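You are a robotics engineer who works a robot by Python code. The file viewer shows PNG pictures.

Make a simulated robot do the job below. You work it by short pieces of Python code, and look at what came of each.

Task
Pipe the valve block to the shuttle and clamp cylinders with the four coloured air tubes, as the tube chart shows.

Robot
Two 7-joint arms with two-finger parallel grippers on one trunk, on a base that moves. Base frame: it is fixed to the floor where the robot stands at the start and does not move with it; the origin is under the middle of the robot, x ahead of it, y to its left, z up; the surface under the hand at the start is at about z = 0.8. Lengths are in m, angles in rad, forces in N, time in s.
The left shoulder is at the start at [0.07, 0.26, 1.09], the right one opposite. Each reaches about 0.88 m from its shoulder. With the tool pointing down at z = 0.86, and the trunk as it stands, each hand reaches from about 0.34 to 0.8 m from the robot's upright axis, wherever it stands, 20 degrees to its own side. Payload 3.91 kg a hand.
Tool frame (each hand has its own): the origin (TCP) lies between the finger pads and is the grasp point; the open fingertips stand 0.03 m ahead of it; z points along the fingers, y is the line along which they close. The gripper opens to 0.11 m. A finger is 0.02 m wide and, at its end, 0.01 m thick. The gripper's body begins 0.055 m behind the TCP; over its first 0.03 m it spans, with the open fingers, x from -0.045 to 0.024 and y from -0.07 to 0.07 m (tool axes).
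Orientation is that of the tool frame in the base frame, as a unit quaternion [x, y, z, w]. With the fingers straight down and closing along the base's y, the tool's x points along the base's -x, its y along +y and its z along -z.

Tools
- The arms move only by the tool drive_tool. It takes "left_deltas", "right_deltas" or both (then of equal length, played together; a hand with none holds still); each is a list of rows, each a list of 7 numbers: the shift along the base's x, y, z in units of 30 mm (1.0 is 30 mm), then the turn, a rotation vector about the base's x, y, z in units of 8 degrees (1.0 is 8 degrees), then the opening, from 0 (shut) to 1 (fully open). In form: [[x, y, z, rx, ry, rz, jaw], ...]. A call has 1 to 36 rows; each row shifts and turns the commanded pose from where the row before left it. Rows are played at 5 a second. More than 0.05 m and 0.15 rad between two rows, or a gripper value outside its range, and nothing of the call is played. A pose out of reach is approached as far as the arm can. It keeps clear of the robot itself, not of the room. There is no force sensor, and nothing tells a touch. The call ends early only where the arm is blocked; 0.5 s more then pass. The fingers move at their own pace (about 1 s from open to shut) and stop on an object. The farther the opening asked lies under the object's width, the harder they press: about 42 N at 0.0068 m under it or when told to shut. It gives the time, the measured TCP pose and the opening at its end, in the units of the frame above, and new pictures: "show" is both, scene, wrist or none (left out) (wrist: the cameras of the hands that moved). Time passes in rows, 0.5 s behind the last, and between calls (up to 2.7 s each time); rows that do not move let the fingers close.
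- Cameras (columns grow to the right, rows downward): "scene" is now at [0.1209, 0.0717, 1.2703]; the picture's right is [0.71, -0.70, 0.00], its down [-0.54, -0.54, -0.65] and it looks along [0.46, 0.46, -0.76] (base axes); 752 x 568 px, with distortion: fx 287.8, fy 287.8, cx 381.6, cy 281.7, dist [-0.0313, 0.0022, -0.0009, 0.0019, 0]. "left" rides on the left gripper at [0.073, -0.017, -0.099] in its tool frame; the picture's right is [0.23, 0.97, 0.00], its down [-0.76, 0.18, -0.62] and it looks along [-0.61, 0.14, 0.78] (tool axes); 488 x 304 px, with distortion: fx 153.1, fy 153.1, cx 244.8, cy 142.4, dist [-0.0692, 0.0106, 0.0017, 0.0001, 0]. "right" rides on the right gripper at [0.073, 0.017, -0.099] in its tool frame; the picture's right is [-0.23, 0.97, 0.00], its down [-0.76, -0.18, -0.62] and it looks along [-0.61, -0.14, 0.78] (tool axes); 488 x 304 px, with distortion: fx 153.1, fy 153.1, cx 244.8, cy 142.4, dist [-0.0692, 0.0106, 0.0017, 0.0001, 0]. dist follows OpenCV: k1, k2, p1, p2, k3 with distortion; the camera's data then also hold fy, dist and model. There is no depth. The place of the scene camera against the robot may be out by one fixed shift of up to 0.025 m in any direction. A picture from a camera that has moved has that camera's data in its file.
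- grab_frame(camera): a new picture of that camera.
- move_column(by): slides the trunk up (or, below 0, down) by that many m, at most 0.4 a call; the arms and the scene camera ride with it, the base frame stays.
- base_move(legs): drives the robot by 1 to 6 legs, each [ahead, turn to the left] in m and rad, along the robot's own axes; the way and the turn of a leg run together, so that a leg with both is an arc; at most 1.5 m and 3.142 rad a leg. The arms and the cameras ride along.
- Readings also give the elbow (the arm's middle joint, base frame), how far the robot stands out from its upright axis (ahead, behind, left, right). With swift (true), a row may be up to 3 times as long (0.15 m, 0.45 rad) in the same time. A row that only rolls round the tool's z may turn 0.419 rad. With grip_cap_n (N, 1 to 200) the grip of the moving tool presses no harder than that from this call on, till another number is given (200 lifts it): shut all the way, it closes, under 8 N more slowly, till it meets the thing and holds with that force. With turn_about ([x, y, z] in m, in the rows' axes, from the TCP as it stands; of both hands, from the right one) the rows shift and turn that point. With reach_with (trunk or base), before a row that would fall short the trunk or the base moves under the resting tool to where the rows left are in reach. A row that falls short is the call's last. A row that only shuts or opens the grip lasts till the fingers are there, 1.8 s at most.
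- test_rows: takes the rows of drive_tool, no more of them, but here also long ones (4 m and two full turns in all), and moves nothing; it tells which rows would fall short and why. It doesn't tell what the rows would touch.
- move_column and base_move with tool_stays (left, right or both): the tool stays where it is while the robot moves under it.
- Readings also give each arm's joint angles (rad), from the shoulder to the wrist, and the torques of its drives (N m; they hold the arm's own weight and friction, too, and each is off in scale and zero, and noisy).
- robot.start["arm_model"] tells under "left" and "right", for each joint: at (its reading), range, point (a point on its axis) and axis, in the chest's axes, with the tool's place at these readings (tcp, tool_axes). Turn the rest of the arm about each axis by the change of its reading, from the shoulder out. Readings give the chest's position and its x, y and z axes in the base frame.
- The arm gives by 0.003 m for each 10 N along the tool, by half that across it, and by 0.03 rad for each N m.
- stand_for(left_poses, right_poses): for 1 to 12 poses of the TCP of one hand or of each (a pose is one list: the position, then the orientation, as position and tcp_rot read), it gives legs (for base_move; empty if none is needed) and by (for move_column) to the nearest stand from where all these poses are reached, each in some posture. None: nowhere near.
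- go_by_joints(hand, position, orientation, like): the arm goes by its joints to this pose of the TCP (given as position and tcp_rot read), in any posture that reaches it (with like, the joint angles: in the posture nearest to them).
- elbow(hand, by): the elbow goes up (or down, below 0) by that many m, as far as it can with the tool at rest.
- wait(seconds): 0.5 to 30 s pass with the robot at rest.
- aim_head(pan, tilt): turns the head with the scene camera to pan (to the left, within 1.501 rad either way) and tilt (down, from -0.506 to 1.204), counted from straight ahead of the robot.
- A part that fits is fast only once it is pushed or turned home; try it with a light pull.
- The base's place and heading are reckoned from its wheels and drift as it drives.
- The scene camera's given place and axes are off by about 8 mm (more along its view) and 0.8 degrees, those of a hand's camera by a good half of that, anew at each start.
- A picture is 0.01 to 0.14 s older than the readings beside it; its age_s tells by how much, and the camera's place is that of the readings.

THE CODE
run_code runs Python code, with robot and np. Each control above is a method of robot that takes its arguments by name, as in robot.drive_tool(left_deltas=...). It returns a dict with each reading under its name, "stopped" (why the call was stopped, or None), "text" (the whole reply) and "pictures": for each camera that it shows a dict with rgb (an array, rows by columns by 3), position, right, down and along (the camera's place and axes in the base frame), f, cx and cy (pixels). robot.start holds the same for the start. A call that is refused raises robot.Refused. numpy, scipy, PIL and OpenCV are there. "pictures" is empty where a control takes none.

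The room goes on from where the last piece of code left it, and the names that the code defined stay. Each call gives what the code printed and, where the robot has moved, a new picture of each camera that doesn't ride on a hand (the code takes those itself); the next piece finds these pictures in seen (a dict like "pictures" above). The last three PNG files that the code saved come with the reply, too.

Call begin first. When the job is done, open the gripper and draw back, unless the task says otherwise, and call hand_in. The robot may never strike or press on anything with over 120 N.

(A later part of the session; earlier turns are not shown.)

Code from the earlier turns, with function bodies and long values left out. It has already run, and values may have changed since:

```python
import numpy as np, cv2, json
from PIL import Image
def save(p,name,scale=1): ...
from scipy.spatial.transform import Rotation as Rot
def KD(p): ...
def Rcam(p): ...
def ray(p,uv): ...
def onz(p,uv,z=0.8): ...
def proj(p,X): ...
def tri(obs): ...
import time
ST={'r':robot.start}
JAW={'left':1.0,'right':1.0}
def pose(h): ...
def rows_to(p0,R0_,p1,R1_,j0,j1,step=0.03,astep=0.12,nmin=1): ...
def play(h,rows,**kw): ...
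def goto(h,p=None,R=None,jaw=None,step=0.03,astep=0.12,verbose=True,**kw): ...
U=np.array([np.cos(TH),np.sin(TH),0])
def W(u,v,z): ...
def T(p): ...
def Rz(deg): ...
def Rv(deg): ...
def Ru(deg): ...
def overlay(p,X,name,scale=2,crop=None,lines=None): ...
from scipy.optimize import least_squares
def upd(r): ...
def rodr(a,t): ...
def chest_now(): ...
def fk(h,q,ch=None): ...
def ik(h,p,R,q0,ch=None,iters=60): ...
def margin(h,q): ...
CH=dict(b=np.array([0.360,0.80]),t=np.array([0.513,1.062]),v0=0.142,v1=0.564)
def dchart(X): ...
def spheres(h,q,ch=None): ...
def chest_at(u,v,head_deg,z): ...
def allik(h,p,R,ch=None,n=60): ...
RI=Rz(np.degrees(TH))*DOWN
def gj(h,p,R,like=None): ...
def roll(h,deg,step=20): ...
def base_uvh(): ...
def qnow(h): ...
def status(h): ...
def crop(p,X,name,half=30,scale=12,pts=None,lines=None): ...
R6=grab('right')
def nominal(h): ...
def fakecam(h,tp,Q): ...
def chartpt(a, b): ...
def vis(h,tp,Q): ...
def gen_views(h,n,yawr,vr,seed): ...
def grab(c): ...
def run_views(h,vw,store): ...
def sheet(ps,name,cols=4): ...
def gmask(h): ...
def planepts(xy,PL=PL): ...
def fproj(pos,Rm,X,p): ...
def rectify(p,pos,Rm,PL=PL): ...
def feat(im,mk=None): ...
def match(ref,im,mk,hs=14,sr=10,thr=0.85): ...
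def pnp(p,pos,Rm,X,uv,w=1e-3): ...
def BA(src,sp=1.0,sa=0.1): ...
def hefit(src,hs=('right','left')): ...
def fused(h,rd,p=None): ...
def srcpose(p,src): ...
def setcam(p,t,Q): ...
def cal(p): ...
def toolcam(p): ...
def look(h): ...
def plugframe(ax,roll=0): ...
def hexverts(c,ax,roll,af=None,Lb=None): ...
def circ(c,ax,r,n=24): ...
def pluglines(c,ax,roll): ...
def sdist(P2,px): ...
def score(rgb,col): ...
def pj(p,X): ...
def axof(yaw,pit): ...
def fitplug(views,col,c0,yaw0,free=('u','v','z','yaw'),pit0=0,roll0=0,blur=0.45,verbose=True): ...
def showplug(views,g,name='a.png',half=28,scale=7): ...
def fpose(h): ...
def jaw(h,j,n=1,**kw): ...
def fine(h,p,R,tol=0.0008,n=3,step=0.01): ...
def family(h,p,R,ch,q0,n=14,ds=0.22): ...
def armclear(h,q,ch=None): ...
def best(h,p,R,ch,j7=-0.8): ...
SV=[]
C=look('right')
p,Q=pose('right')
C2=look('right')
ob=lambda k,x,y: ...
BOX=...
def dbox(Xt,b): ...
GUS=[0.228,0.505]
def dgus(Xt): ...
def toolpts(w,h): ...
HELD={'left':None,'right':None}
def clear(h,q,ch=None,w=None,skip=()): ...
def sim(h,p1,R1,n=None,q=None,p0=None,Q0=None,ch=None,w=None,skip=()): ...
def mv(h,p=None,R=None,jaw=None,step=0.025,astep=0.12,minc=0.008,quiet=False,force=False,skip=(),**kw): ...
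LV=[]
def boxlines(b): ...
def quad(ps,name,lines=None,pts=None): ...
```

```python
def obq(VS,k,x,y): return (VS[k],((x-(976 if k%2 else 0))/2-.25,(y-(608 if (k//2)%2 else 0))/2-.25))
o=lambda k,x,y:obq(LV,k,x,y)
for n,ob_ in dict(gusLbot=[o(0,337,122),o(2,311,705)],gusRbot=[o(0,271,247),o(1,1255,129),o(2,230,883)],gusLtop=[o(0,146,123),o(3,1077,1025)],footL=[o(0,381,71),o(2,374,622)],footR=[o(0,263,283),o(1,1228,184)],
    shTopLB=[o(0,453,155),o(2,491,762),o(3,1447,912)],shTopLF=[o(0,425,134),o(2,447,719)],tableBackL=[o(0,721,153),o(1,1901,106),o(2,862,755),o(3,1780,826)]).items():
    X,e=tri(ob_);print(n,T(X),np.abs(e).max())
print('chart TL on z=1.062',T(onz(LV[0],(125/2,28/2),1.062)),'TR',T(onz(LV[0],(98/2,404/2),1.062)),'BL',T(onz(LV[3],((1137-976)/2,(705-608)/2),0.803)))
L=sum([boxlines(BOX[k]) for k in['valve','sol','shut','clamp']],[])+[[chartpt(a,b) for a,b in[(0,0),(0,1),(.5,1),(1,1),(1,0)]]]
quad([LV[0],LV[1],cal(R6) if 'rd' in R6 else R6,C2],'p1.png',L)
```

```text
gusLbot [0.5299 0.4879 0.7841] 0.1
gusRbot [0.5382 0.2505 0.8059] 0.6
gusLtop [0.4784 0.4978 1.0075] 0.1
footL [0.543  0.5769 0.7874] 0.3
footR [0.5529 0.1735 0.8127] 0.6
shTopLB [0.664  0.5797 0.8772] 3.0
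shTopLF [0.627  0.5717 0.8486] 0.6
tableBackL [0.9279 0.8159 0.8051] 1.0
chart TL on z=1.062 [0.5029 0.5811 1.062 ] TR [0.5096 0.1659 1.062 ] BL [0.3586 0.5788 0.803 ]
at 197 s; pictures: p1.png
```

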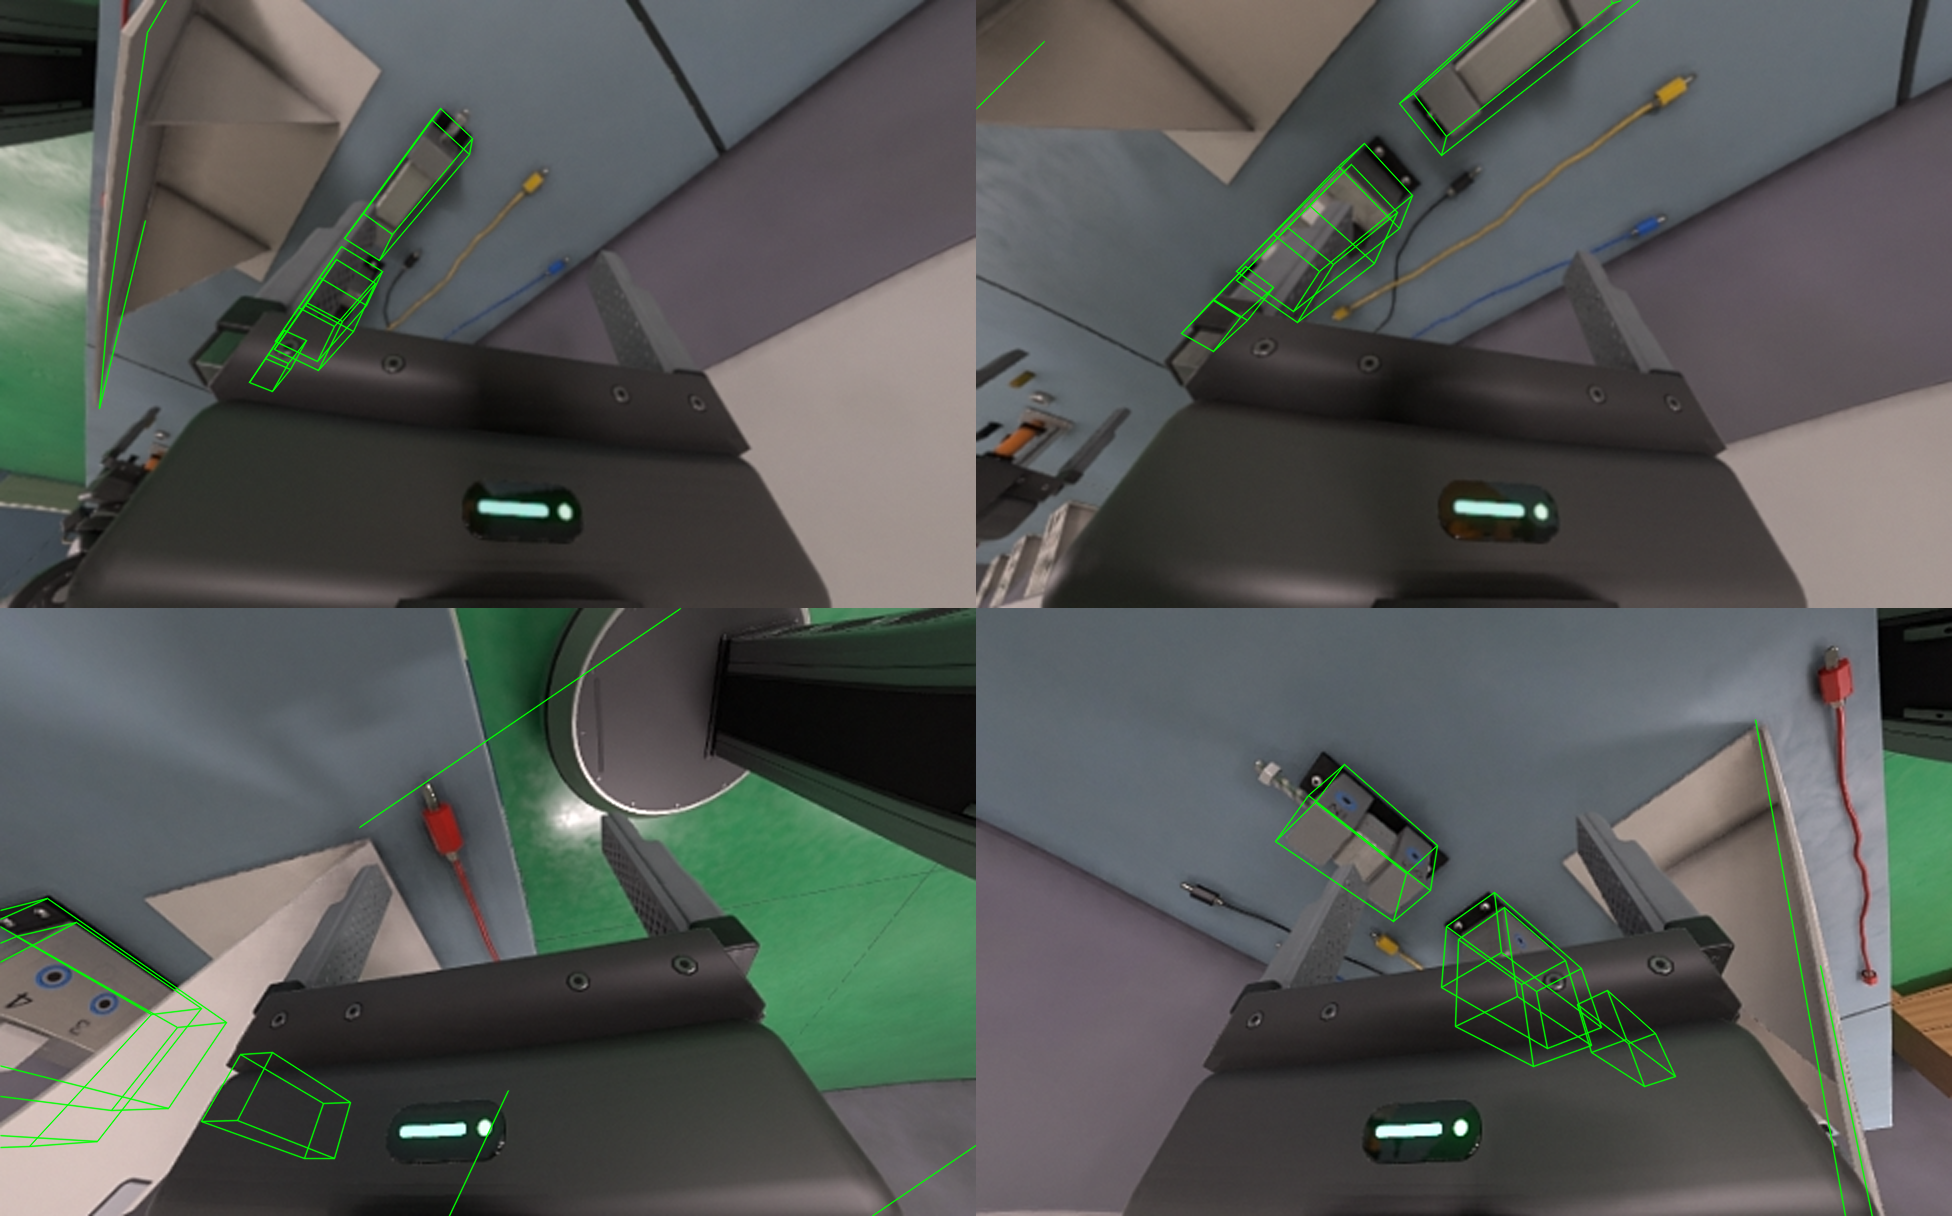

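```python
GUS=[0.245,0.495]
BOX['wall']=(.935,1.2,-2,2,0,3)
PORT=dict(CI=W(.629,-.026,.842),CO=W(.628,.041,.842),V4=W(.627,.175,.842),V3=W(.627,.215,.842),V2=W(.626,.255,.842),V1=W(.626,.295,.842),SO=W(.624,.425,.842),SI=W(.622,.555,.842))
def occmask(h,w):
    m=np.zeros((304,488),np.uint8);c=fakecam(h,np.zeros(3),Rot.identity());c['cam']=h;c=toolcam(c)
    P=[(60,304),(108,232),(110,220),(128,188),(356,156),(386,195),(388,205),(425,245),(460,304)] if h=='right' else [(28,304),(40,275),(100,198),(105,185),(130,151),(356,182),(380,222),(400,250),(422,304)]
    cv2.fillPoly(m,[np.array(P)],255)
    for s in(1,-1):
        X=np.array([(x,s*(w/2+y),z) for x in(-.011,.011) for z,th in[(.031,.011),(.005,.018),(-.05,.019)] for y in(-.001,th)])
        cv2.fillConvexPoly(m,cv2.convexHull(pj(c,X).round().astype(np.int32)),255)
    return m
def vports(c,mask,names):
    out=[]
    for n in names:
        d=PORT[n]-c['position'];r=np.linalg.norm(d)
        if d@U/r<0.42 or r>0.26 or d@c['along']<0.5*r: continue
        uv=pj(c,circ(PORT[n],U,0.012,8)).round().astype(int)
        if uv.min()<2 or uv[:,0].max()>485 or uv[:,1].max()>301 or mask[uv[:,1],uv[:,0]].any():continue
        if dchart(c['position']+d*np.linspace(0,1,30)[:,None]).min()<0.012 or dgus(T(c['position']+d*np.linspace(0,1,30)[:,None])).min()<0.005: continue
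        out.append((n,r))
    return out
def gen_pviews(h,spec,seed,w=0.0,minc=0.016):
    rg=np.random.default_rng(seed);out=[];q=qnow(h);p0,Q0=pose(h);mask=occmask(h,w)
    for (tgt,vr,yr) in spec:
        cand=[]
        for tries in range(500):
            p=W(rg.uniform(0.54,0.64),rg.uniform(*vr),rg.uniform(0.85,0.96));Q=Ru(rg.uniform(-15,15))*Rv(rg.uniform(-20,12))*Rz(rg.uniform(*yr))*RI
            c=fakecam(h,p,Q);vp=dict(vports(c,mask,list(PORT)))
            if not all(t in vp for t in tgt):continue
            cand.append((sum((PORT[t]-c['position'])@U/vp[t]**2 for t in tgt),p,Q))
        cand.sort(key=lambda c:-c[0])
        for sc,p,Q in cand:
            q1,ok=ik(h,p,Q,q,iters=25)
            if not ok or margin(h,q1).min()<0.1 or clear(h,q1,w=w)[0]<minc: continue
            ok,wr,mm,q1=sim(h,p,Q,None,q,p0,Q0,w=w)
            if ok and wr[0]>minc-0.002 and mm>0.05:
                out.append((p,Q));q=q1;p0,Q0=p,Q;print(tgt,T(p),np.round((Q*RI.inv()).as_rotvec(degrees=True)),round(sc,1),wr);break
        else: print(tgt,'none',len(cand))
    return out
mv('left',W(0.66,0.68,1.05),Rz(-70)*RI,jaw=0)
mv('right',W(0.57,-0.06,0.95),Rz(60)*RI,jaw=0)
spec=[(['CI','CO'],(-.12,-.04),(20,60)),(['CI','CO'],(-.03,.04),(20,50)),(['CI','CO'],(.03,.1),(30,70)),(['CO','V4'],(.05,.13),(30,70)),(['V4','V3'],(.08,.16),(40,80)),(['V4','V3','V2'],(.12,.2),(40,90)),(['V3','V2','V1'],(.17,.25),(40,90)),(['V4','V3'],(.22,.3),(40,90))]
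t0=time.time();pvr=gen_pviews('right',spec,3);print(time.time()-t0)
```

```text
err mm [-1.3  1.5  0.2] deg 0.25 simclear 0.070 body-chart left uvz [0.6587 0.6815 1.0502] q [ 1.87  1.08 -2.07  2.12 -1.3  -0.    1.34] clear 0.107 body-chart w 0.0 chest z 1.3351
  err mm [-2.1  0.4 -0.2] deg 0.33 simclear 0.057 finger-clamp right uvz [ 0.5679 -0.0596  0.9498] q [ 1.55  0.92 -2.18  2.4  -1.13 -0.45  1.92] clear 0.066 finger-clamp w 0.0001 chest z 1.3351
['CI', 'CO'] [ 0.5922 -0.1159  0.8554] [ 12. -19.  21.] 6.0 (np.float64(0.02245706434752759), 'finger-table')
['CI', 'CO'] [ 0.586  -0.0082  0.9181] [  5. -18.  27.] 6.4 (np.float64(0.01622031832423864), 'finger-clamp')
['CI', 'CO'] [0.5714 0.0748 0.8589] [  8. -21.  55.] 10.2 (np.float64(0.022066739395089373), 'finger-clamp')
['CO', 'V4'] [0.6153 0.1071 0.8578] [ 11. -12.  57.] 7.8 (np.float64(0.01724443825008537), 'finger-plates')
['V4', 'V3'] [0.5945 0.0949 0.9117] [  5. -20.  53.] 4.1 (np.float64(0.023920421593943444), 'finger-valve')
['V4', 'V3', 'V2'] none 2
['V3', 'V2', 'V1'] none 7
['V4', 'V3'] none 221
8.639260053634644
at 199 s; pictures: scene
```

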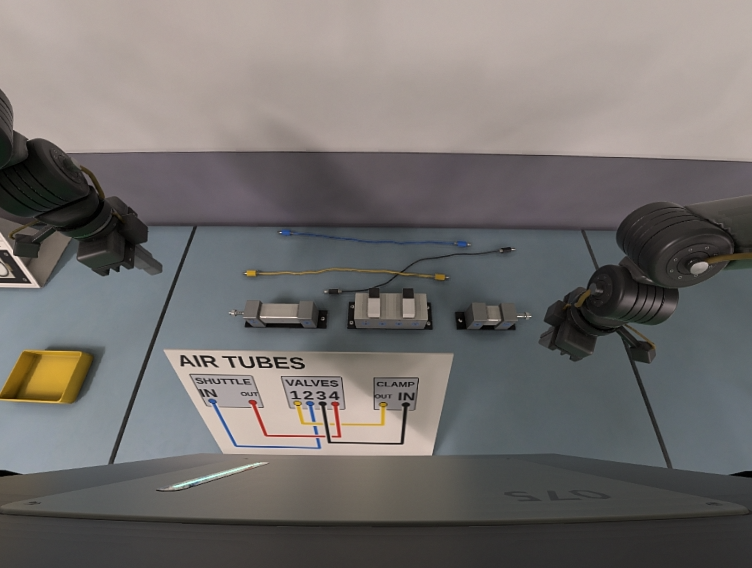

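```python
RV=[]
for p,Q in pvr:
    mv('right',p,Q,step=0.015,astep=0.08);upd(robot.wait(seconds=0.5));RV.append(look('right'))
quad(RV[:4],'p1.png',None,list(PORT.values()))
def ringfit(views,X0,free=('u','v','z'),r0=0.0055,r1=0.009,verbose=True,nrm=None):
    par=dict(u=T(X0)[0]*1e3,v=T(X0)[1]*1e3,z=X0[2]*1e3,r0=r0*1e3,r1=r1*1e3)
    for band,bl in[(0.017,1.2),(0.013,0.5)]:
        D=[]
        for p in views:
            X=W(par['u'],par['v'],par['z'])*1e-3;P2=pj(p,circ(X,U,band));x0,y0=np.floor(P2.min(0)).astype(int);x1,y1=np.ceil(P2.max(0)).astype(int)
            xs,ys=np.meshgrid(np.arange(max(x0,0),min(x1+1,488)),np.arange(max(y0,0),min(y1+1,304)));px=np.c_[xs.ravel(),ys.ravel()]
            px=px[sdist(P2,px)<0];D.append((p,px,score(p['rgb'],'blue')[px[:,1],px[:,0]]))
        def f(x):
            pr=dict(par);pr.update(zip(free,x));X=W(pr['u'],pr['v'],pr['z'])*1e-3;r=[]
            for p,px,s in D:
                sg=lambda rr:1/(1+np.exp(np.clip(sdist(pj(p,circ(X,U,rr*1e-3,20)[:-1]),px)/bl,-30,30)))
                m=sg(pr['r1'])-sg(pr['r0']);A=np.c_[m,np.ones_like(m)];k=np.linalg.lstsq(A,s,rcond=None)[0];r.append((A@k-s)/s.std())
            return np.concatenate(r)
        s=least_squares(f,np.array([par[k] for k in free],float),max_nfev=30);par.update(zip(free,s.x))
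    if verbose:print({k:round(float(v),1) for k,v in par.items()},'rms %.2f'%np.sqrt(np.mean(s.fun**2)),len(views))
    return W(par['u'],par['v'],par['z'])*1e-3
M0={h:occmask(h,0) for h in('left','right')}
for n in['CI','CO','V4','V3']:
    vs=[p for p in RV if vports(p,M0['right'],[n])];print(n,end=' ')
    if len(vs)>1: PORT[n]=ringfit(vs,PORT[n],('u','v','z','r0','r1'))
    else: print()
```

```text
err mm [ 0.1 -0.9  0.2] deg 0.30 simclear 0.022 finger-table right uvz [ 0.5923 -0.1168  0.8556] q [ 1.09  1.27 -2.14  2.11 -0.18 -0.58  1.54] clear 0.022 finger-table w 0.0001 chest z 1.3367
  err mm [-0.8 -1.2 -0.8] deg 0.39 simclear 0.016 finger-clamp right uvz [ 0.5852 -0.0095  0.9173] q [ 1.33  0.86 -2.17  2.41 -0.89 -0.95  2.4 ] clear 0.027 finger-clamp w 0.0001 chest z 1.3377
  err mm [0.1 1.4 1.5] deg 0.40 simclear 0.022 finger-clamp right uvz [0.5715 0.0762 0.8604] q [ 1.05  0.73 -2.04  2.25 -0.63 -1.03  1.65] clear 0.026 finger-table w 0.0001 chest z 1.3375
  err mm [-0.9 -1.4 -2.7] deg 0.13 simclear 0.017 finger-plates right uvz [0.6144 0.1057 0.8551] q [ 1.18  0.59 -2.02  2.09 -0.81 -0.7   1.83] clear 0.016 finger-plates w 0.0001 chest z 1.3364
  err mm [0.5 0.3 0.6] deg 0.05 simclear 0.024 finger-clamp right uvz [0.595  0.0952 0.9123] q [ 1.32  0.47 -2.13  2.35 -1.11 -0.97  2.42] clear 0.028 j6-chart w 0.0001 chest z 1.3367
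CI {'u': 628.1, 'v': -25.8, 'z': 843.2, 'r0': 8.7, 'r1': 5.2} rms 0.25 4
CO {'u': 627.1, 'v': 41.6, 'z': 843.5, 'r0': 8.7, 'r1': 5.1} rms 0.23 5
V4 
V3
at 211 s; pictures: scene, p1.png
```

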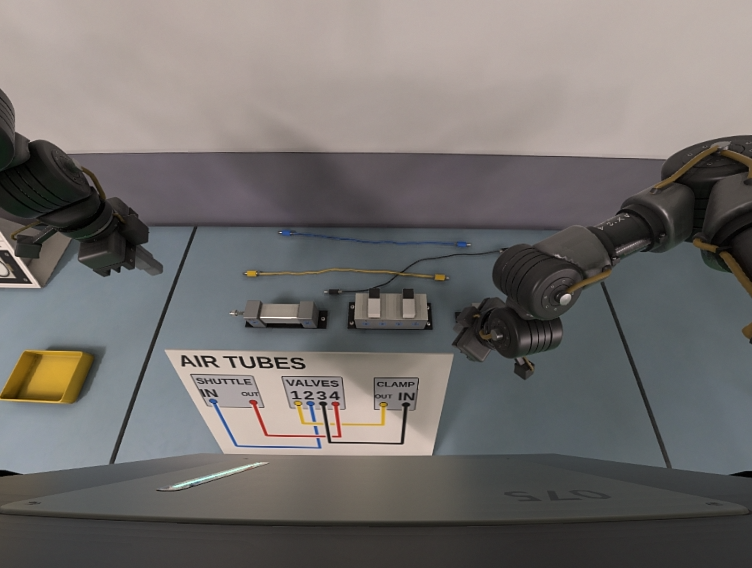

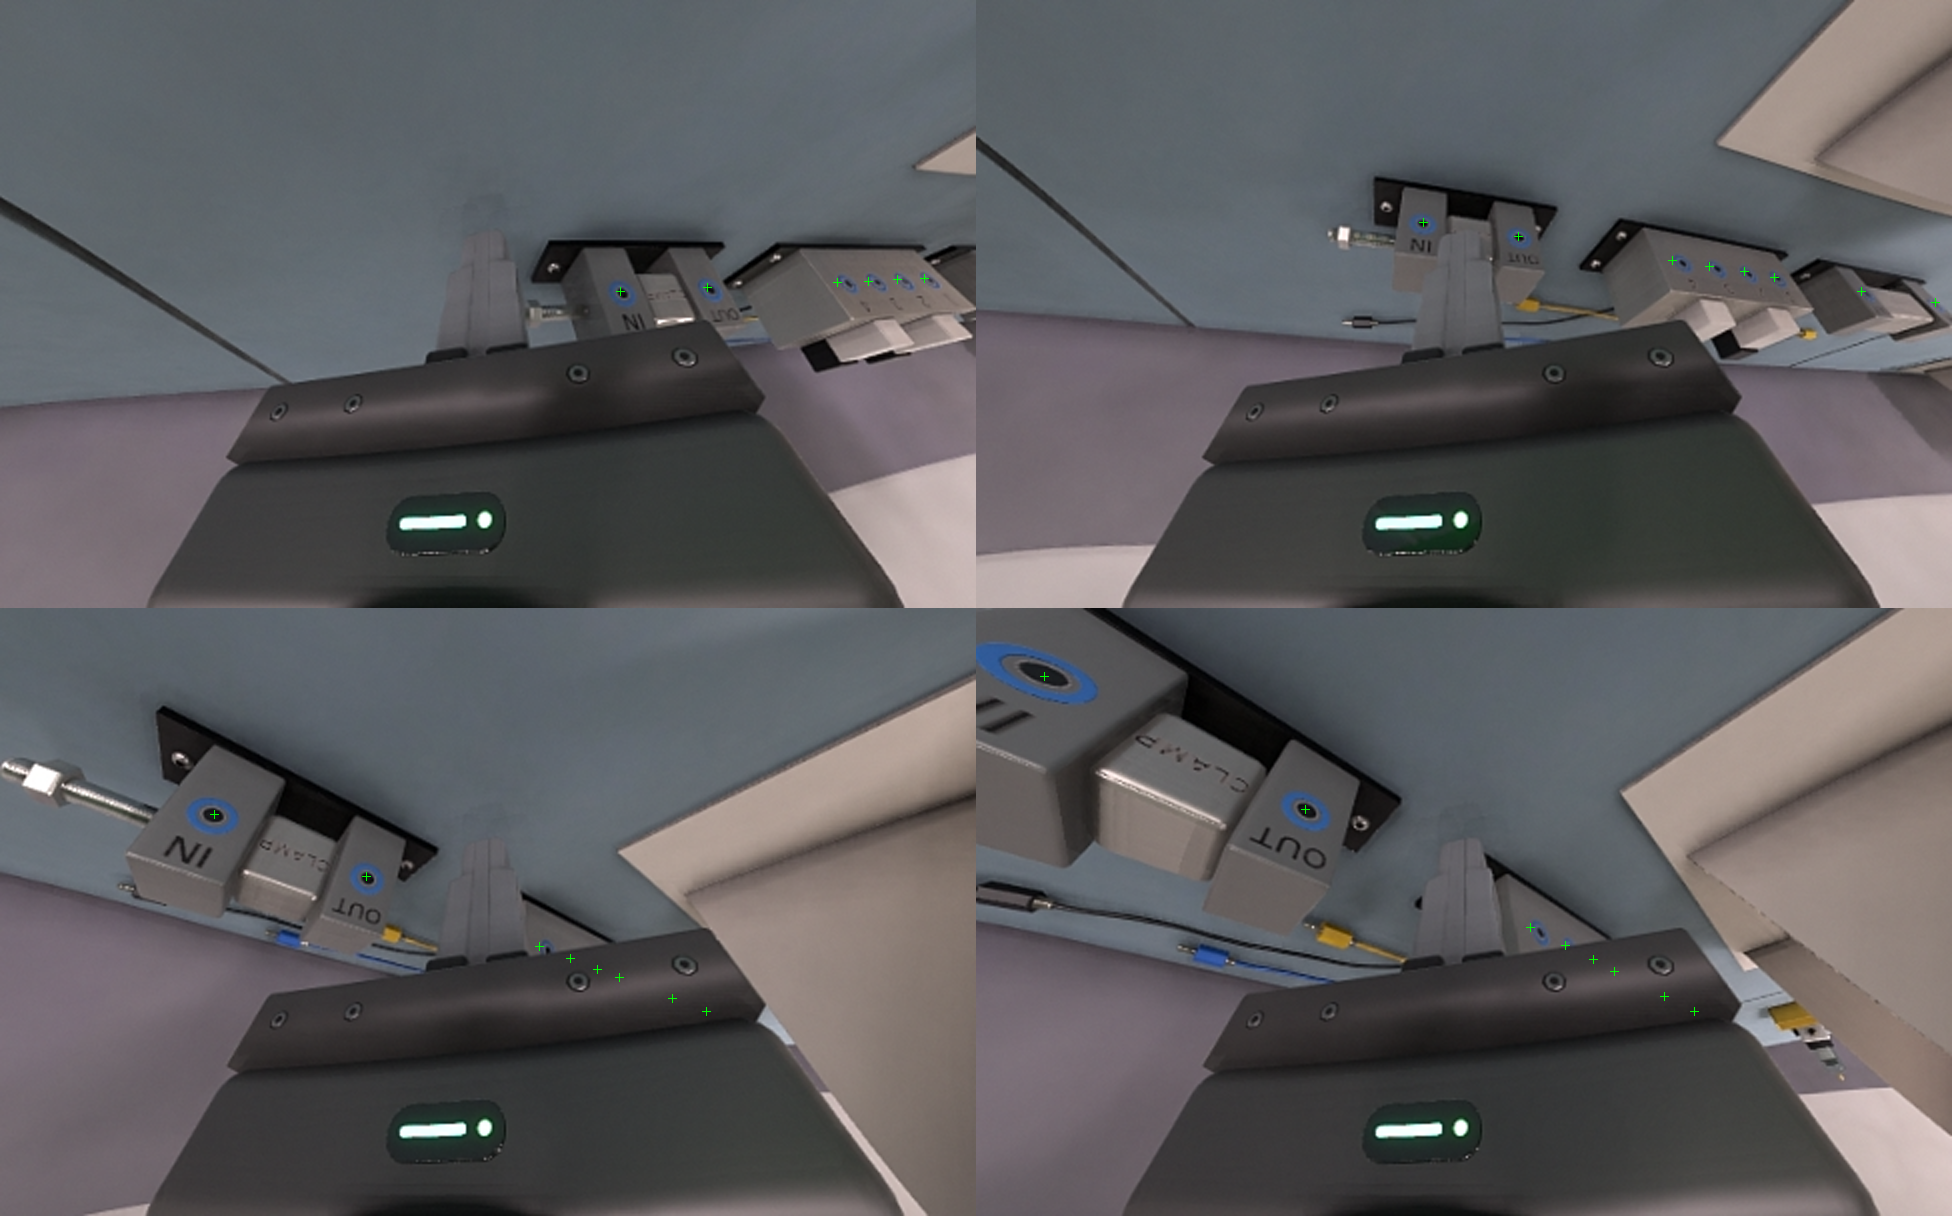

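```python
PORT.update(V4=W(.626,.187,.8433),V3=W(.625,.225,.8433),V2=W(.625,.263,.8433),V1=W(.624,.301,.8433),SO=W(.623,.432,.8433),SI=W(.621,.555,.8433))
for h,vs,sg in[('right',(0.2,0.26,0.32,0.38),1),('left',(0.2,0.28,0.36,0.45,0.52),-1)]:
    for v in vs:
        s=''
        for yw in(30,45,60,75):
            Q=Rv(-3)*Rz(sg*yw)*RI;p=W(0.598,v,0.865)
            F=family(h,p,Q,None,np.array([1.2,0.3,-2.0,2.0,-1,-0.6,2.3]))
            F=[q for q in F if margin(h,q).min()>0.05]
            if not F: s+=' | %d: --'%yw;continue
            q=max(F,key=lambda q:min(armclear(h,q)[0],0.03)+0.01*margin(h,q).min());c=armclear(h,q)
            s+=' | %d: %.3f %s j3 %.1f j7 %.1f %s'%(yw,c[0],c[1],q[2],q[6],[n for n,_ in vports(fakecam(h,p,Q),M0[h],list(PORT))])
        print(h,v,s)
```

```text
right 0.2  | 30: 0.018 cam j3 -2.0 j7 2.9 ['CO'] | 45: 0.024 cam j3 -2.1 j7 2.7 ['CO'] | 60: 0.026 j6 j3 -2.2 j7 2.4 [] | 75: 0.025 j6 j3 -2.2 j7 2.2 []
right 0.26  | 30: 0.018 cam j3 -2.0 j7 2.9 ['V4', 'V3'] | 45: 0.024 cam j3 -2.1 j7 2.7 ['V4', 'V3'] | 60: 0.026 j6 j3 -2.0 j7 2.4 ['V4', 'V3'] | 75: 0.026 j6 j3 -2.0 j7 2.1 ['V4', 'V3']
right 0.32  | 30: 0.018 cam j3 -1.9 j7 2.9 ['V4', 'V3', 'V2'] | 45: 0.024 cam j3 -2.0 j7 2.6 ['V4', 'V3', 'V2'] | 60: 0.028 j6 j3 -1.9 j7 2.3 ['V4', 'V3', 'V2'] | 75: 0.027 j6 j3 -1.9 j7 2.1 ['V3', 'V2', 'V1']
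right 0.38  | 30: 0.018 cam j3 -1.8 j7 2.8 ['V4', 'V3', 'V2', 'V1', 'SO'] | 45: 0.024 cam j3 -1.8 j7 2.5 ['V3', 'V2', 'V1'] | 60: 0.029 j6 j3 -1.9 j7 2.3 ['V2', 'V1'] | 75: 0.029 j6 j3 -1.9 j7 2.0 ['V1']
left 0.2  | 30: 0.018 cam j3 -1.9 j7 2.8 ['V2', 'V1'] | 45: 0.024 cam j3 -2.0 j7 2.6 ['V2', 'V1'] | 60: 0.029 j6 j3 -1.9 j7 2.3 ['V3', 'V2', 'V1'] | 75: 0.028 j6 j3 -1.9 j7 2.0 ['V3', 'V2', 'V1']
left 0.28  | 30: 0.018 cam j3 -2.0 j7 2.9 ['SO'] | 45: 0.024 cam j3 -2.1 j7 2.7 ['SO'] | 60: 0.027 j6 j3 -2.0 j7 2.4 ['V1'] | 75: 0.026 j6 j3 -2.0 j7 2.1 ['V1']
left 0.36  | 30: 0.018 cam j3 -2.0 j7 2.8 ['SO'] | 45: 0.024 cam j3 -2.2 j7 2.6 ['SO'] | 60: 0.027 j6 j3 -2.2 j7 2.3 ['SO'] | 75: 0.028 j6 j3 -2.1 j7 2.1 ['SO']
left 0.45  | 30: 0.018 cam j3 -2.2 j7 2.7 ['SI'] | 45: 0.024 cam j3 -2.2 j7 2.4 ['SI'] | 60: 0.032 j6 j3 -2.1 j7 2.1 ['SI'] | 75: 0.032 j6 j3 -2.1 j7 1.9 []
left 0.52  | 30: 0.018 cam j3 -2.1 j7 2.4 ['SI'] | 45: 0.024 cam j3 -2.1 j7 2.2 ['SI'] | 60: 0.029 j6 j3 -2.1 j7 1.9 ['SI'] | 75: 0.029 j6 j3 -2.2 j7 1.6 ['SI']
at 211 s; pictures: none, as the robot has not moved
```

```python
Qg=Rv(-3)*Rz(55)*RI
mv('right',W(0.596,0.09,0.875),Qg,step=0.015,astep=0.08)
for v in(0.14,0.19,0.23,0.27,0.31,0.35,0.385):
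    mv('right',W(0.597,v,0.865),Qg,step=0.012,skip=('valve','plates'),minc=0.012)
    if v>0.2: upd(robot.wait(seconds=0.5));RV.append(look('right'))
quad(RV[-4:],'p1.png',None,list(PORT.values()))
```

```text
err mm [ 1.2 -0.2  2.1] deg 0.31 simclear 0.024 finger-clamp right uvz [0.5972 0.0898 0.8771] q [ 1.32  0.4  -2.1   2.14 -1.14 -0.58  2.32] clear 0.023 finger-clamp w 0.0001 chest z 1.3368
Traceback (most recent call last):
  File "code44", line 5, in <module>
    mv('right',W(0.597,v,0.865),Qg,step=0.012,skip=('valve','plates'),minc=0.012)
    ~~^^^^^^^^^^^^^^^^^^^^^^^^^^^^^^^^^^^^^^^^^^^^^^^^^^^^^^^^^^^^^^^^^^^^^^^^^^^
  File "code39", line 59, in mv
    if not force and (w[0]<minc or not ok): raise Exception('sim ok %s clearance %s q %s'%(ok,w,np.round(q,2)))
                                            ^^^^^^^^^^^^^^^^^^^^^^^^^^^^^^^^^^^^^^^^^^^^^^^^^^^^^^^^^^^^^^^^^^^
Exception: sim ok True clearance (np.float64(0.00697484421346099), 'body-sol') q [ 1.29  0.25 -2.08  2.04 -1.17 -0.55  2.39]
at 213 s; pictures: scene
```

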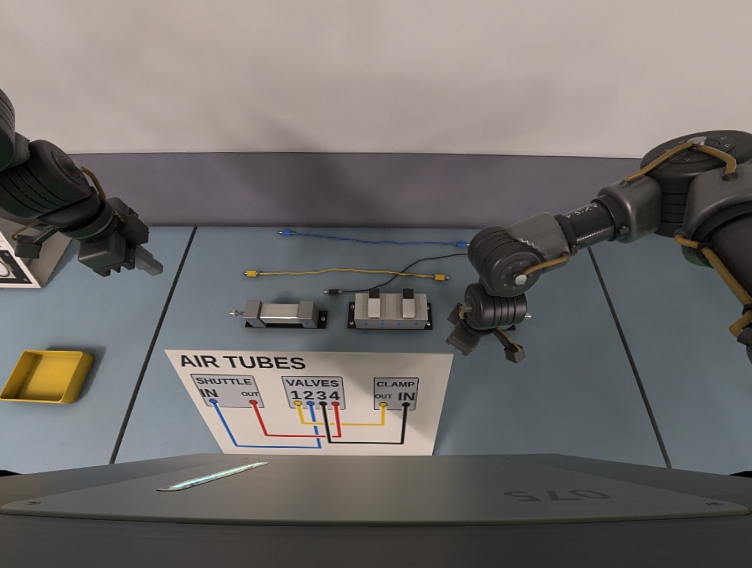

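```python
for v in(0.14,0.19,0.23,0.27,0.31,0.35,0.385):
    mv('right',W(0.597,v,0.88),Qg,step=0.012,skip=('valve','plates'),minc=0.012)
    if v>0.2: upd(robot.wait(seconds=0.5));RV.append(look('right'))
quad(RV[-4:],'p1.png',None,list(PORT.values()))
```

```text
err mm [-0.1  0.  -2.3] deg 0.29 simclear 0.022 body-sol right uvz [0.5969 0.14   0.8777] q [ 1.33  0.25 -2.08  2.08 -1.18 -0.52  2.43] clear 0.011 finger-valve w 0.0001 chest z 1.337
  err mm [0.4 0.1 0.8] deg 0.21 simclear 0.013 finger-sol right uvz [0.5974 0.1901 0.8808] q [ 1.32  0.11 -2.05  2.   -1.23 -0.49  2.51] clear 0.007 finger-valve w 0.0001 chest z 1.337
  err mm [ 0.5 -1.9  0.1] deg 0.32 simclear 0.013 finger-sol right uvz [0.5975 0.2281 0.8801] q [ 1.32  0.01 -2.03  1.92 -1.23 -0.45  2.53] clear 0.007 finger-valve w 0.0001 chest z 1.3348
  err mm [ 1.7 -0.3  0.2] deg 0.24 simclear 0.013 finger-sol right uvz [0.5987 0.2697 0.8802] q [ 1.31 -0.09 -2.    1.82 -1.26 -0.4   2.53] clear 0.007 finger-valve w 0.0001 chest z 1.3348
Traceback (most recent call last):
  File "code45", line 3, in <module>
    mv('right',W(0.597,v,0.88),Qg,step=0.012,skip=('valve','plates'),minc=0.012)
    ~~^^^^^^^^^^^^^^^^^^^^^^^^^^^^^^^^^^^^^^^^^^^^^^^^^^^^^^^^^^^^^^^^^^^^^^^^^^
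  File "code39", line 59, in mv
    if not force and (w[0]<minc or not ok): raise Exception('sim ok %s clearance %s q %s'%(ok,w,np.round(q,2)))
                                            ^^^^^^^^^^^^^^^^^^^^^^^^^^^^^^^^^^^^^^^^^^^^^^^^^^^^^^^^^^^^^^^^^^^
Exception: sim ok True clearance (np.float64(0.011884795964095085), 'finger-sol') q [ 1.3  -0.18 -1.99  1.7  -1.26 -0.36  2.52]
at 220 s; pictures: scene
```

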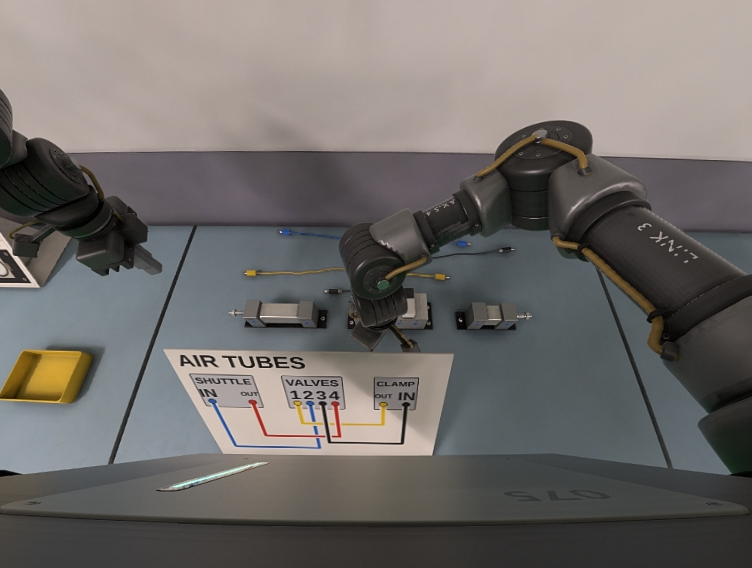

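```python
def status(h):
    p,Q=pose(h);q=qnow(h);c=clear(h,q);a=armclear(h,q)
    print(h,'uvz',T(p),'q',np.round(q,2),'clear %.3f %s'%c,'| chart %.3f %s'%a,'w',ST['r'][h+'_width'],'cz',ST['r']['chest position'][2])
for v in(0.31,0.35,0.385):
    mv('right',W(0.596,v,0.88),Qg,step=0.012,skip=('valve','plates','sol','shut'),minc=0.012)
    upd(robot.wait(seconds=0.5));RV.append(look('right'))
quad(RV[-4:],'p1.png',None,list(PORT.values()))
for n in['V4','V3','V2','V1']:
    vs=[p for p in RV if vports(p,M0['right'],[n])];print(n,end=' ')
    if len(vs)>1: ringfit(vs,PORT[n],('u','v','z'),0.0052,0.0087)
    else: print()
```

```text
Traceback (most recent call last):
  File "code46", line 6, in <module>
    mv('right',W(0.596,v,0.88),Qg,step=0.012,skip=('valve','plates','sol','shut'),minc=0.012)
    ~~^^^^^^^^^^^^^^^^^^^^^^^^^^^^^^^^^^^^^^^^^^^^^^^^^^^^^^^^^^^^^^^^^^^^^^^^^^^^^^^^^^^^^^^
  File "code39", line 59, in mv
    if not force and (w[0]<minc or not ok): raise Exception('sim ok %s clearance %s q %s'%(ok,w,np.round(q,2)))
                                            ^^^^^^^^^^^^^^^^^^^^^^^^^^^^^^^^^^^^^^^^^^^^^^^^^^^^^^^^^^^^^^^^^^^
Exception: sim ok True clearance (np.float64(0.010952053273097284), 'cam-gusset') q [ 1.3  -0.18 -1.99  1.71 -1.26 -0.36  2.53]
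at 220 s; pictures: none, as the robot has not moved
```

```python
Qg=Rv(-3)*Rz(66)*RI
for v in(0.27,0.31,0.35,0.385):
    mv('right',W(0.596,v,0.88),Qg,step=0.012,skip=('valve','plates','sol','shut'),minc=0.012)
    upd(robot.wait(seconds=0.5));RV.append(look('right'))
quad(RV[-4:],'p1.png',None,list(PORT.values()))
for n in['V4','V3','V2','V1']:
    vs=[p for p in RV if vports(p,M0['right'],[n])];print(n,end=' ')
    if len(vs)>1: ringfit(vs,PORT[n],('u','v','z'),0.0052,0.0087)
    else: print()
```

```text
err mm [0.4 0.8 0.1] deg 0.10 simclear 0.019 j6-chart right uvz [0.5964 0.2708 0.8801] q [ 1.32 -0.1  -2.02  1.82 -1.24 -0.4   2.36] clear 0.008 finger-valve | chart 0.022 j6 w 0.0001 cz 1.3348
  err mm [-1.5  0.1  1.7] deg 0.10 simclear 0.020 j6-chart right uvz [0.5945 0.3101 0.8817] q [ 1.31 -0.19 -2.01  1.71 -1.24 -0.35  2.35] clear 0.010 finger-valve | chart 0.021 j6 w 0.0001 cz 1.3363
  err mm [ 0.3  0.7 -2.2] deg 0.10 simclear 0.019 j6-chart right uvz [0.5963 0.3507 0.8778] q [ 1.29 -0.29 -2.    1.56 -1.24 -0.31  2.31] clear 0.018 finger-valve | chart 0.023 j6 w 0.0001 cz 1.3363
  err mm [0.1 0.3 1.1] deg 0.10 simclear 0.021 j6-chart right uvz [0.5961 0.3853 0.8811] q [ 1.28 -0.37 -1.98  1.44 -1.25 -0.27  2.27] clear 0.019 finger-shut | chart 0.024 j6 w 0.0001 cz 1.3363
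V4 {'u': 627.6, 'v': 186.7, 'z': 841.1, 'r0': 5.2, 'r1': 8.7} rms 0.21 5
V3 {'u': 626.1, 'v': 224.9, 'z': 842.9, 'r0': 5.2, 'r1': 8.7} rms 0.25 4
V2 {'u': 626.3, 'v': 262.8, 'z': 842.4, 'r0': 5.2, 'r1': 8.7} rms 0.30 3
V1 {'u': 627.1, 'v': 300.4, 'z': 840.7, 'r0': 5.2, 'r1': 8.7} rms 0.27 2
at 226 s; pictures: scene, p1.png
```

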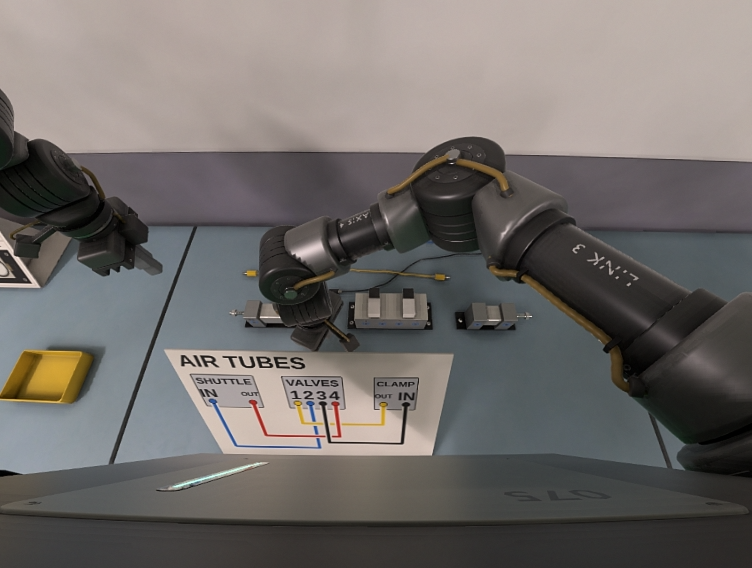

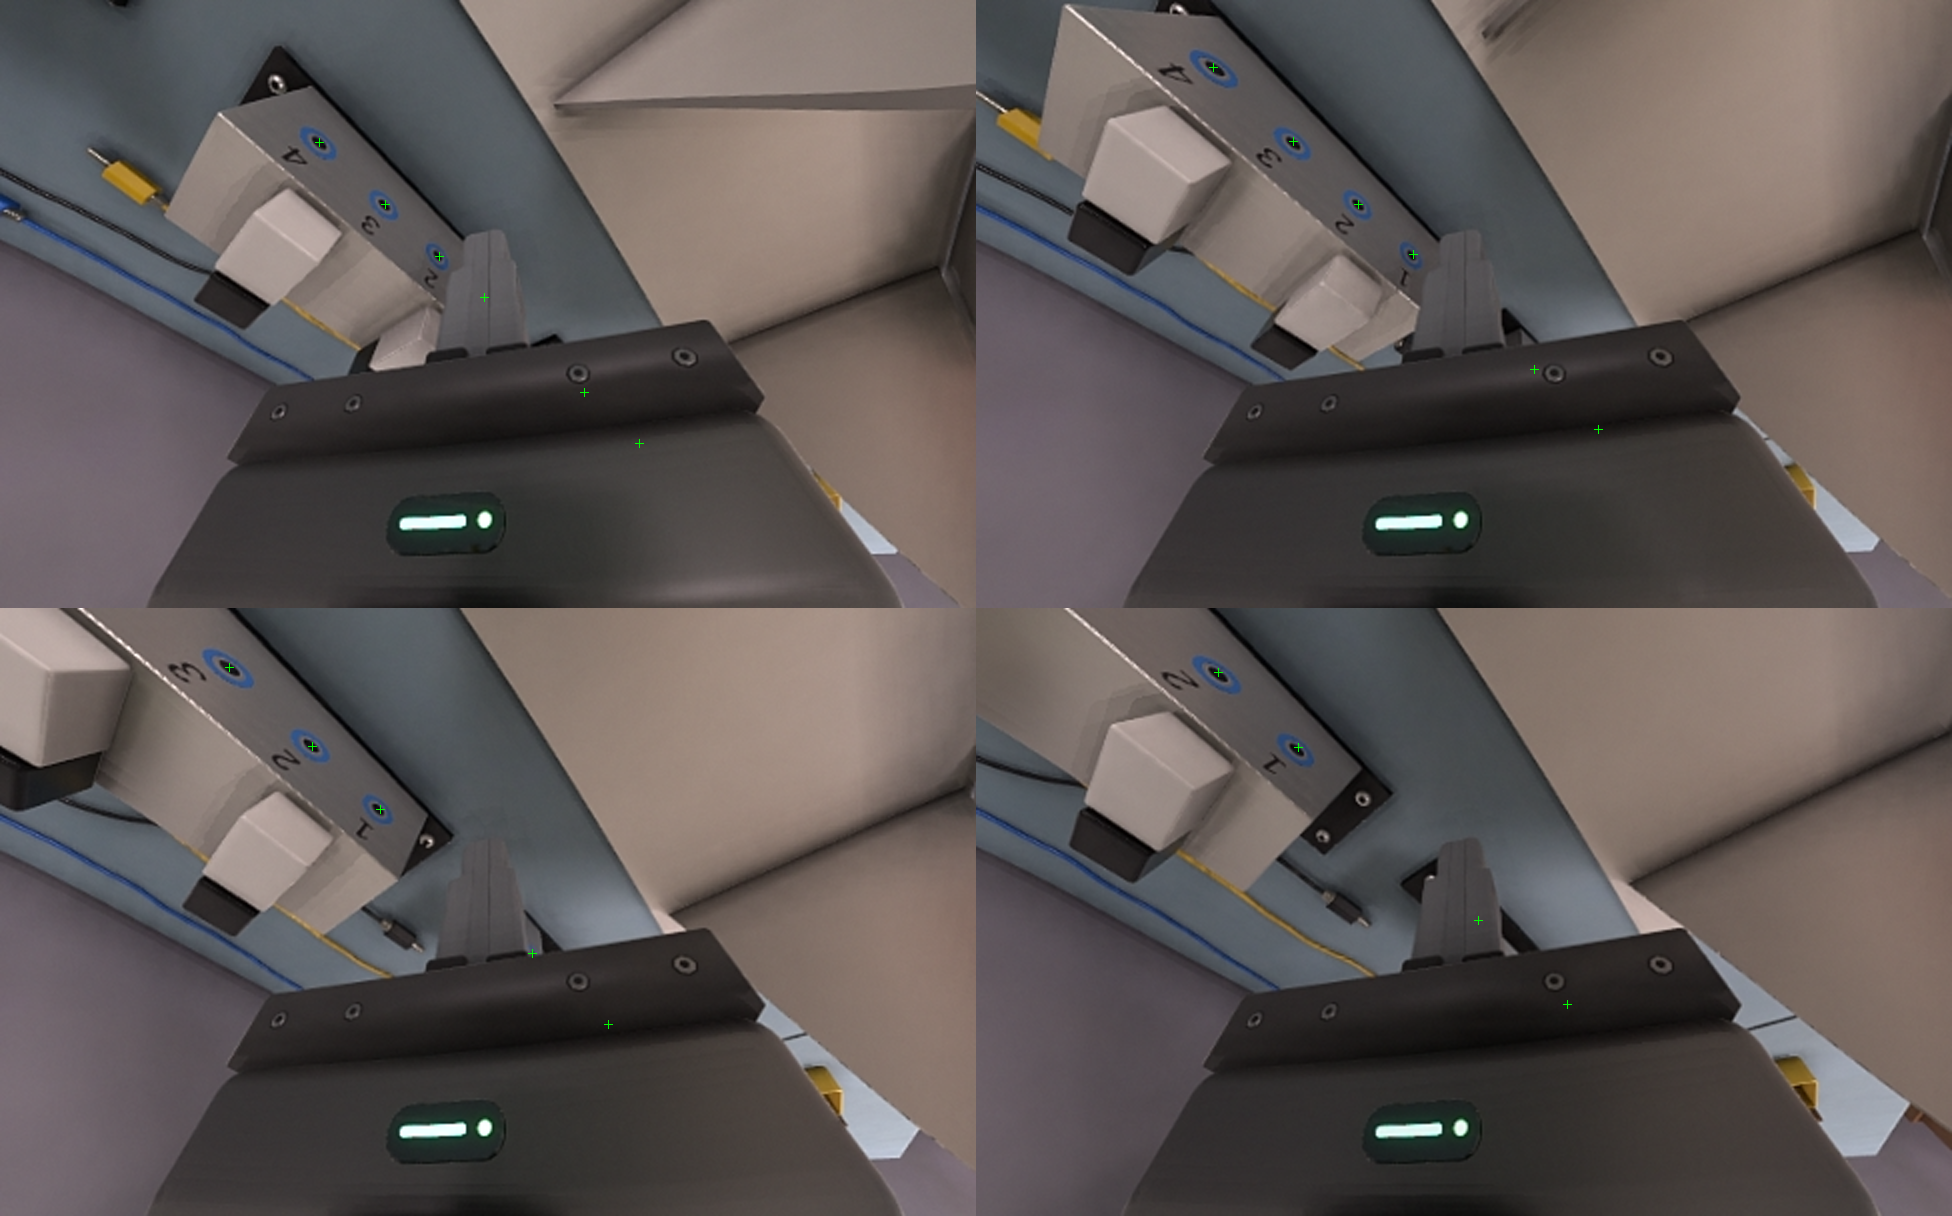

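```python
SK=('valve','plates','sol','shut','clamp')
mv('right',W(0.600,0.365,0.96),Qg,step=0.015,skip=SK)
mv('right',W(0.66,0.33,1.0),Rz(80)*RI,step=0.02)
mv('right',W(0.66,-0.1,1.0),Rz(80)*RI)
Ql=Rv(-3)*Rz(-55)*RI
mv('left',W(0.62,0.70,0.97),Ql)
mv('left',W(0.585,0.70,0.885),Ql,step=0.015)
LV=[]
for v,yw in[(0.66,-45),(0.60,-45),(0.55,-55),(0.50,-55),(0.45,-60),(0.40,-55),(0.35,-55),(0.30,-60),(0.25,-60),(0.20,-60)]:
    mv('left',W(0.595,v,0.88),Rv(-4)*Rz(yw)*RI,step=0.012,skip=SK,minc=0.012)
    upd(robot.wait(seconds=0.5));LV.append(look('left'))
quad([LV[i] for i in(0,2,3,5,6,8)],'p1.png',None,list(PORT.values()))
```

```text
Traceback (most recent call last):
  File "code48", line 3, in <module>
    mv('right',W(0.600,0.365,0.96),Qg,step=0.015,skip=SK)
    ~~^^^^^^^^^^^^^^^^^^^^^^^^^^^^^^^^^^^^^^^^^^^^^^^^^^^
  File "code39", line 59, in mv
    if not force and (w[0]<minc or not ok): raise Exception('sim ok %s clearance %s q %s'%(ok,w,np.round(q,2)))
                                            ^^^^^^^^^^^^^^^^^^^^^^^^^^^^^^^^^^^^^^^^^^^^^^^^^^^^^^^^^^^^^^^^^^^
Exception: sim ok True clearance (np.float64(-0.003804096306838381), 'cam-chart') q [ 1.43 -0.31 -1.84  1.67 -1.38 -0.2   2.41]
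at 226 s; pictures: none, as the robot has not moved
```

```python
Q2=Rv(-5)*Rz(120)*RI
mv('right',W(0.598,0.37,0.90),Q2,step=0.015,skip=SK)
mv('right',W(0.612,0.365,0.96),Q2,step=0.015,skip=SK)
mv('right',W(0.66,0.33,1.0),Rz(100)*RI,step=0.02)
mv('right',W(0.66,-0.1,1.0),Rz(80)*RI)
Ql=Rv(-3)*Rz(-55)*RI
mv('left',W(0.62,0.70,0.97),Ql)
mv('left',W(0.585,0.70,0.885),Ql,step=0.015)
LV=[]
for v,yw in[(0.66,-45),(0.60,-50),(0.55,-55),(0.50,-60),(0.45,-68),(0.40,-66),(0.35,-55),(0.30,-60),(0.25,-60),(0.20,-66)]:
    mv('left',W(0.596,v,0.88),Rv(-4)*Rz(yw)*RI,step=0.012,skip=SK,minc=0.01)
    upd(robot.wait(seconds=0.5));LV.append(look('left'))
quad([LV[i] for i in(0,2,3,5,6,8)],'p1.png',None,list(PORT.values()))
```

```text
err mm [-0.4 -0.2 -1. ] deg 0.47 simclear 0.013 body-chart right uvz [0.5976 0.3698 0.899 ] q [ 1.41 -0.38 -2.06  1.58 -1.18 -0.23  1.46] clear 0.013 body-chart | chart 0.022 j6 w 0.0001 cz 1.3335
Traceback (most recent call last):
  File "code49", line 4, in <module>
    mv('right',W(0.612,0.365,0.96),Q2,step=0.015,skip=SK)
    ~~^^^^^^^^^^^^^^^^^^^^^^^^^^^^^^^^^^^^^^^^^^^^^^^^^^^
  File "code39", line 59, in mv
    if not force and (w[0]<minc or not ok): raise Exception('sim ok %s clearance %s q %s'%(ok,w,np.round(q,2)))
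                                            ^^^^^^^^^^^^^^^^^^^^^^^^^^^^^^^^^^^^^^^^^^^^^^^^^^^^^^^^^^^^^^^^^^^
Exception: sim ok True clearance (np.float64(0.0010162920754426333), 'body-chart') q [ 1.54 -0.34 -1.95  1.68 -1.25 -0.15  1.51]
at 228 s; pictures: scene
```

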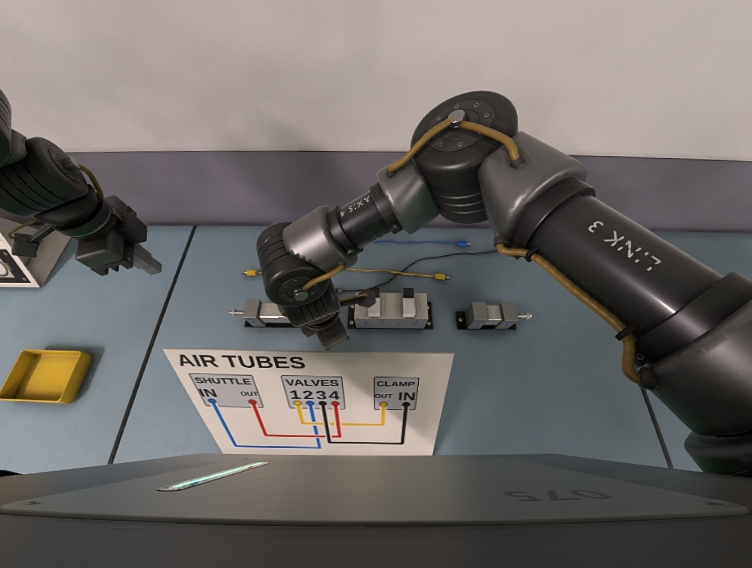

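```python
Q2=Rv(3)*Rz(120)*RI
mv('right',W(0.62,0.365,0.915),Q2,step=0.012)
mv('right',W(0.64,0.35,0.99),Q2,step=0.015)
mv('right',W(0.66,-0.1,1.0),Rz(80)*RI)
Ql=Rz(-55)*RI
mv('left',W(0.62,0.70,0.97),Ql)
mv('left',W(0.585,0.70,0.885),Ql,step=0.015)
LV=[]
for v,yw in[(0.66,-45),(0.60,-45),(0.55,-50),(0.50,-55),(0.45,-60),(0.40,-60),(0.35,-50),(0.30,-50),(0.25,-55),(0.20,-60)]:
    mv('left',W(0.595,v,0.88),Rz(yw)*RI,step=0.012,skip=SK,minc=0.01)
    upd(robot.wait(seconds=0.5));LV.append(look('left'))
quad([LV[i] for i in(0,2,3,5,6,8)],'p1.png',None,list(PORT.values()))
```

```text
err mm [-0.1 -1.6  1.3] deg 0.46 simclear 0.022 body-chart right uvz [0.6199 0.3634 0.9163] q [ 1.44 -0.3  -2.    1.51 -1.16 -0.06  1.32] clear 0.022 finger-valve | chart 0.050 body w 0.0001 cz 1.3335
  err mm [0.8 1.8 0.8] deg 0.36 simclear 0.023 finger-valve right uvz [0.6408 0.3518 0.9908] q [ 1.58 -0.24 -1.88  1.61 -1.25  0.04  1.34] clear 0.049 body-chart | chart 0.051 body w 0.0001 cz 1.3335
  err mm [-0.8 -0.3 -0.7] deg 0.34 simclear 0.046 finger-sol right uvz [ 0.6592 -0.1003  0.9993] q [ 1.71  1.   -2.08  2.15 -1.2  -0.14  1.3 ] clear 0.106 finger-clamp | chart 0.223 body w 0.0001 cz 1.3379
  err mm [-0.8 -3.2  0.5] deg 0.23 simclear 0.084 body-chart left uvz [0.6192 0.6968 0.9705] q [ 1.66  1.15 -2.11  2.11 -1.15 -0.2   1.5 ] clear 0.084 body-chart | chart 0.067 body w 0.0 cz 1.338
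  err mm [-1.2  1.9 -0.8] deg 0.12 simclear 0.054 finger-table left uvz [0.5838 0.7019 0.8842] q [ 1.33  1.15 -2.09  2.01 -0.92 -0.38  1.35] clear 0.055 finger-table | chart 0.073 body w 0.0 cz 1.3463
  err mm [-2.2 -1.2  1.7] deg 0.27 simclear 0.030 finger-srod left uvz [0.5928 0.6588 0.8817] q [ 1.32  1.05 -2.04  2.06 -0.98 -0.42  1.68] clear 0.029 finger-srod | chart 0.059 body w 0.0 cz 1.3384
  err mm [2.4 1.  0.3] deg 0.18 simclear 0.026 finger-srod left uvz [0.5974 0.601  0.8803] q [ 1.32  0.89 -2.05  2.1  -1.03 -0.47  1.89] clear 0.013 finger-shut | chart 0.039 j6 w 0.0 cz 1.3369
  err mm [ 0.3 -2.7  1.3] deg 0.62 simclear 0.018 cam-chart left uvz [0.5953 0.5473 0.8813] q [ 1.31  0.73 -2.04  2.14 -1.11 -0.5   2.03] clear 0.009 finger-shut | chart 0.019 cam w 0.0 cz 1.3369
  err mm [-1.8  0.2  0.2] deg 0.35 simclear 0.017 cam-chart left uvz [0.5932 0.5002 0.8802] q [ 1.3   0.58 -2.04  2.13 -1.14 -0.52  2.09] clear 0.010 finger-shut | chart 0.021 cam w 0.0 cz 1.3395
  err mm [-0.   2.1 -1.3] deg 0.36 simclear 0.020 cam-chart left uvz [0.595  0.4521 0.8787] q [ 1.29  0.44 -2.02  2.09 -1.19 -0.5   2.12] clear 0.007 finger-shut | chart 0.028 cam w 0.0 cz 1.3395
  err mm [ 1.1 -0.4  1.4] deg 0.20 simclear 0.021 cam-gusset left uvz [0.5961 0.3996 0.8814] q [ 1.3   0.28 -2.    2.05 -1.22 -0.46  2.25] clear 0.010 finger-shut | chart 0.028 cam w 0.0 cz 1.3371
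  err mm [ 0.9 -1.4  0. ] deg 0.21 simclear 0.017 cam-chart left uvz [0.5959 0.3486 0.88  ] q [ 1.31  0.13 -2.02  1.96 -1.22 -0.42  2.5 ] clear 0.017 cam-chart | chart 0.020 cam w 0.0 cz 1.3381
  err mm [ 0.3  1.  -1.2] deg 0.21 simclear 0.017 cam-chart left uvz [0.5953 0.301  0.8788] q [ 1.31  0.   -2.01  1.86 -1.23 -0.38  2.54] clear 0.010 finger-valve | chart 0.020 cam w 0.0 cz 1.3372
  err mm [-1.6 -1.   1.1] deg 0.27 simclear 0.018 cam-chart left uvz [0.5934 0.249  0.8811] q [ 1.3  -0.13 -1.99  1.74 -1.24 -0.33  2.47] clear 0.011 finger-valve | chart 0.022 cam w 0.0 cz 1.3372
  err mm [0.7 1.2 0.3] deg 0.27 simclear 0.020 cam-chart left uvz [0.5957 0.2012 0.8803] q [ 1.3  -0.26 -1.99  1.58 -1.23 -0.27  2.36] clear 0.009 finger-valve | chart 0.027 cam w 0.0 cz 1.3393
at 257 s; pictures: scene, p1.png
```

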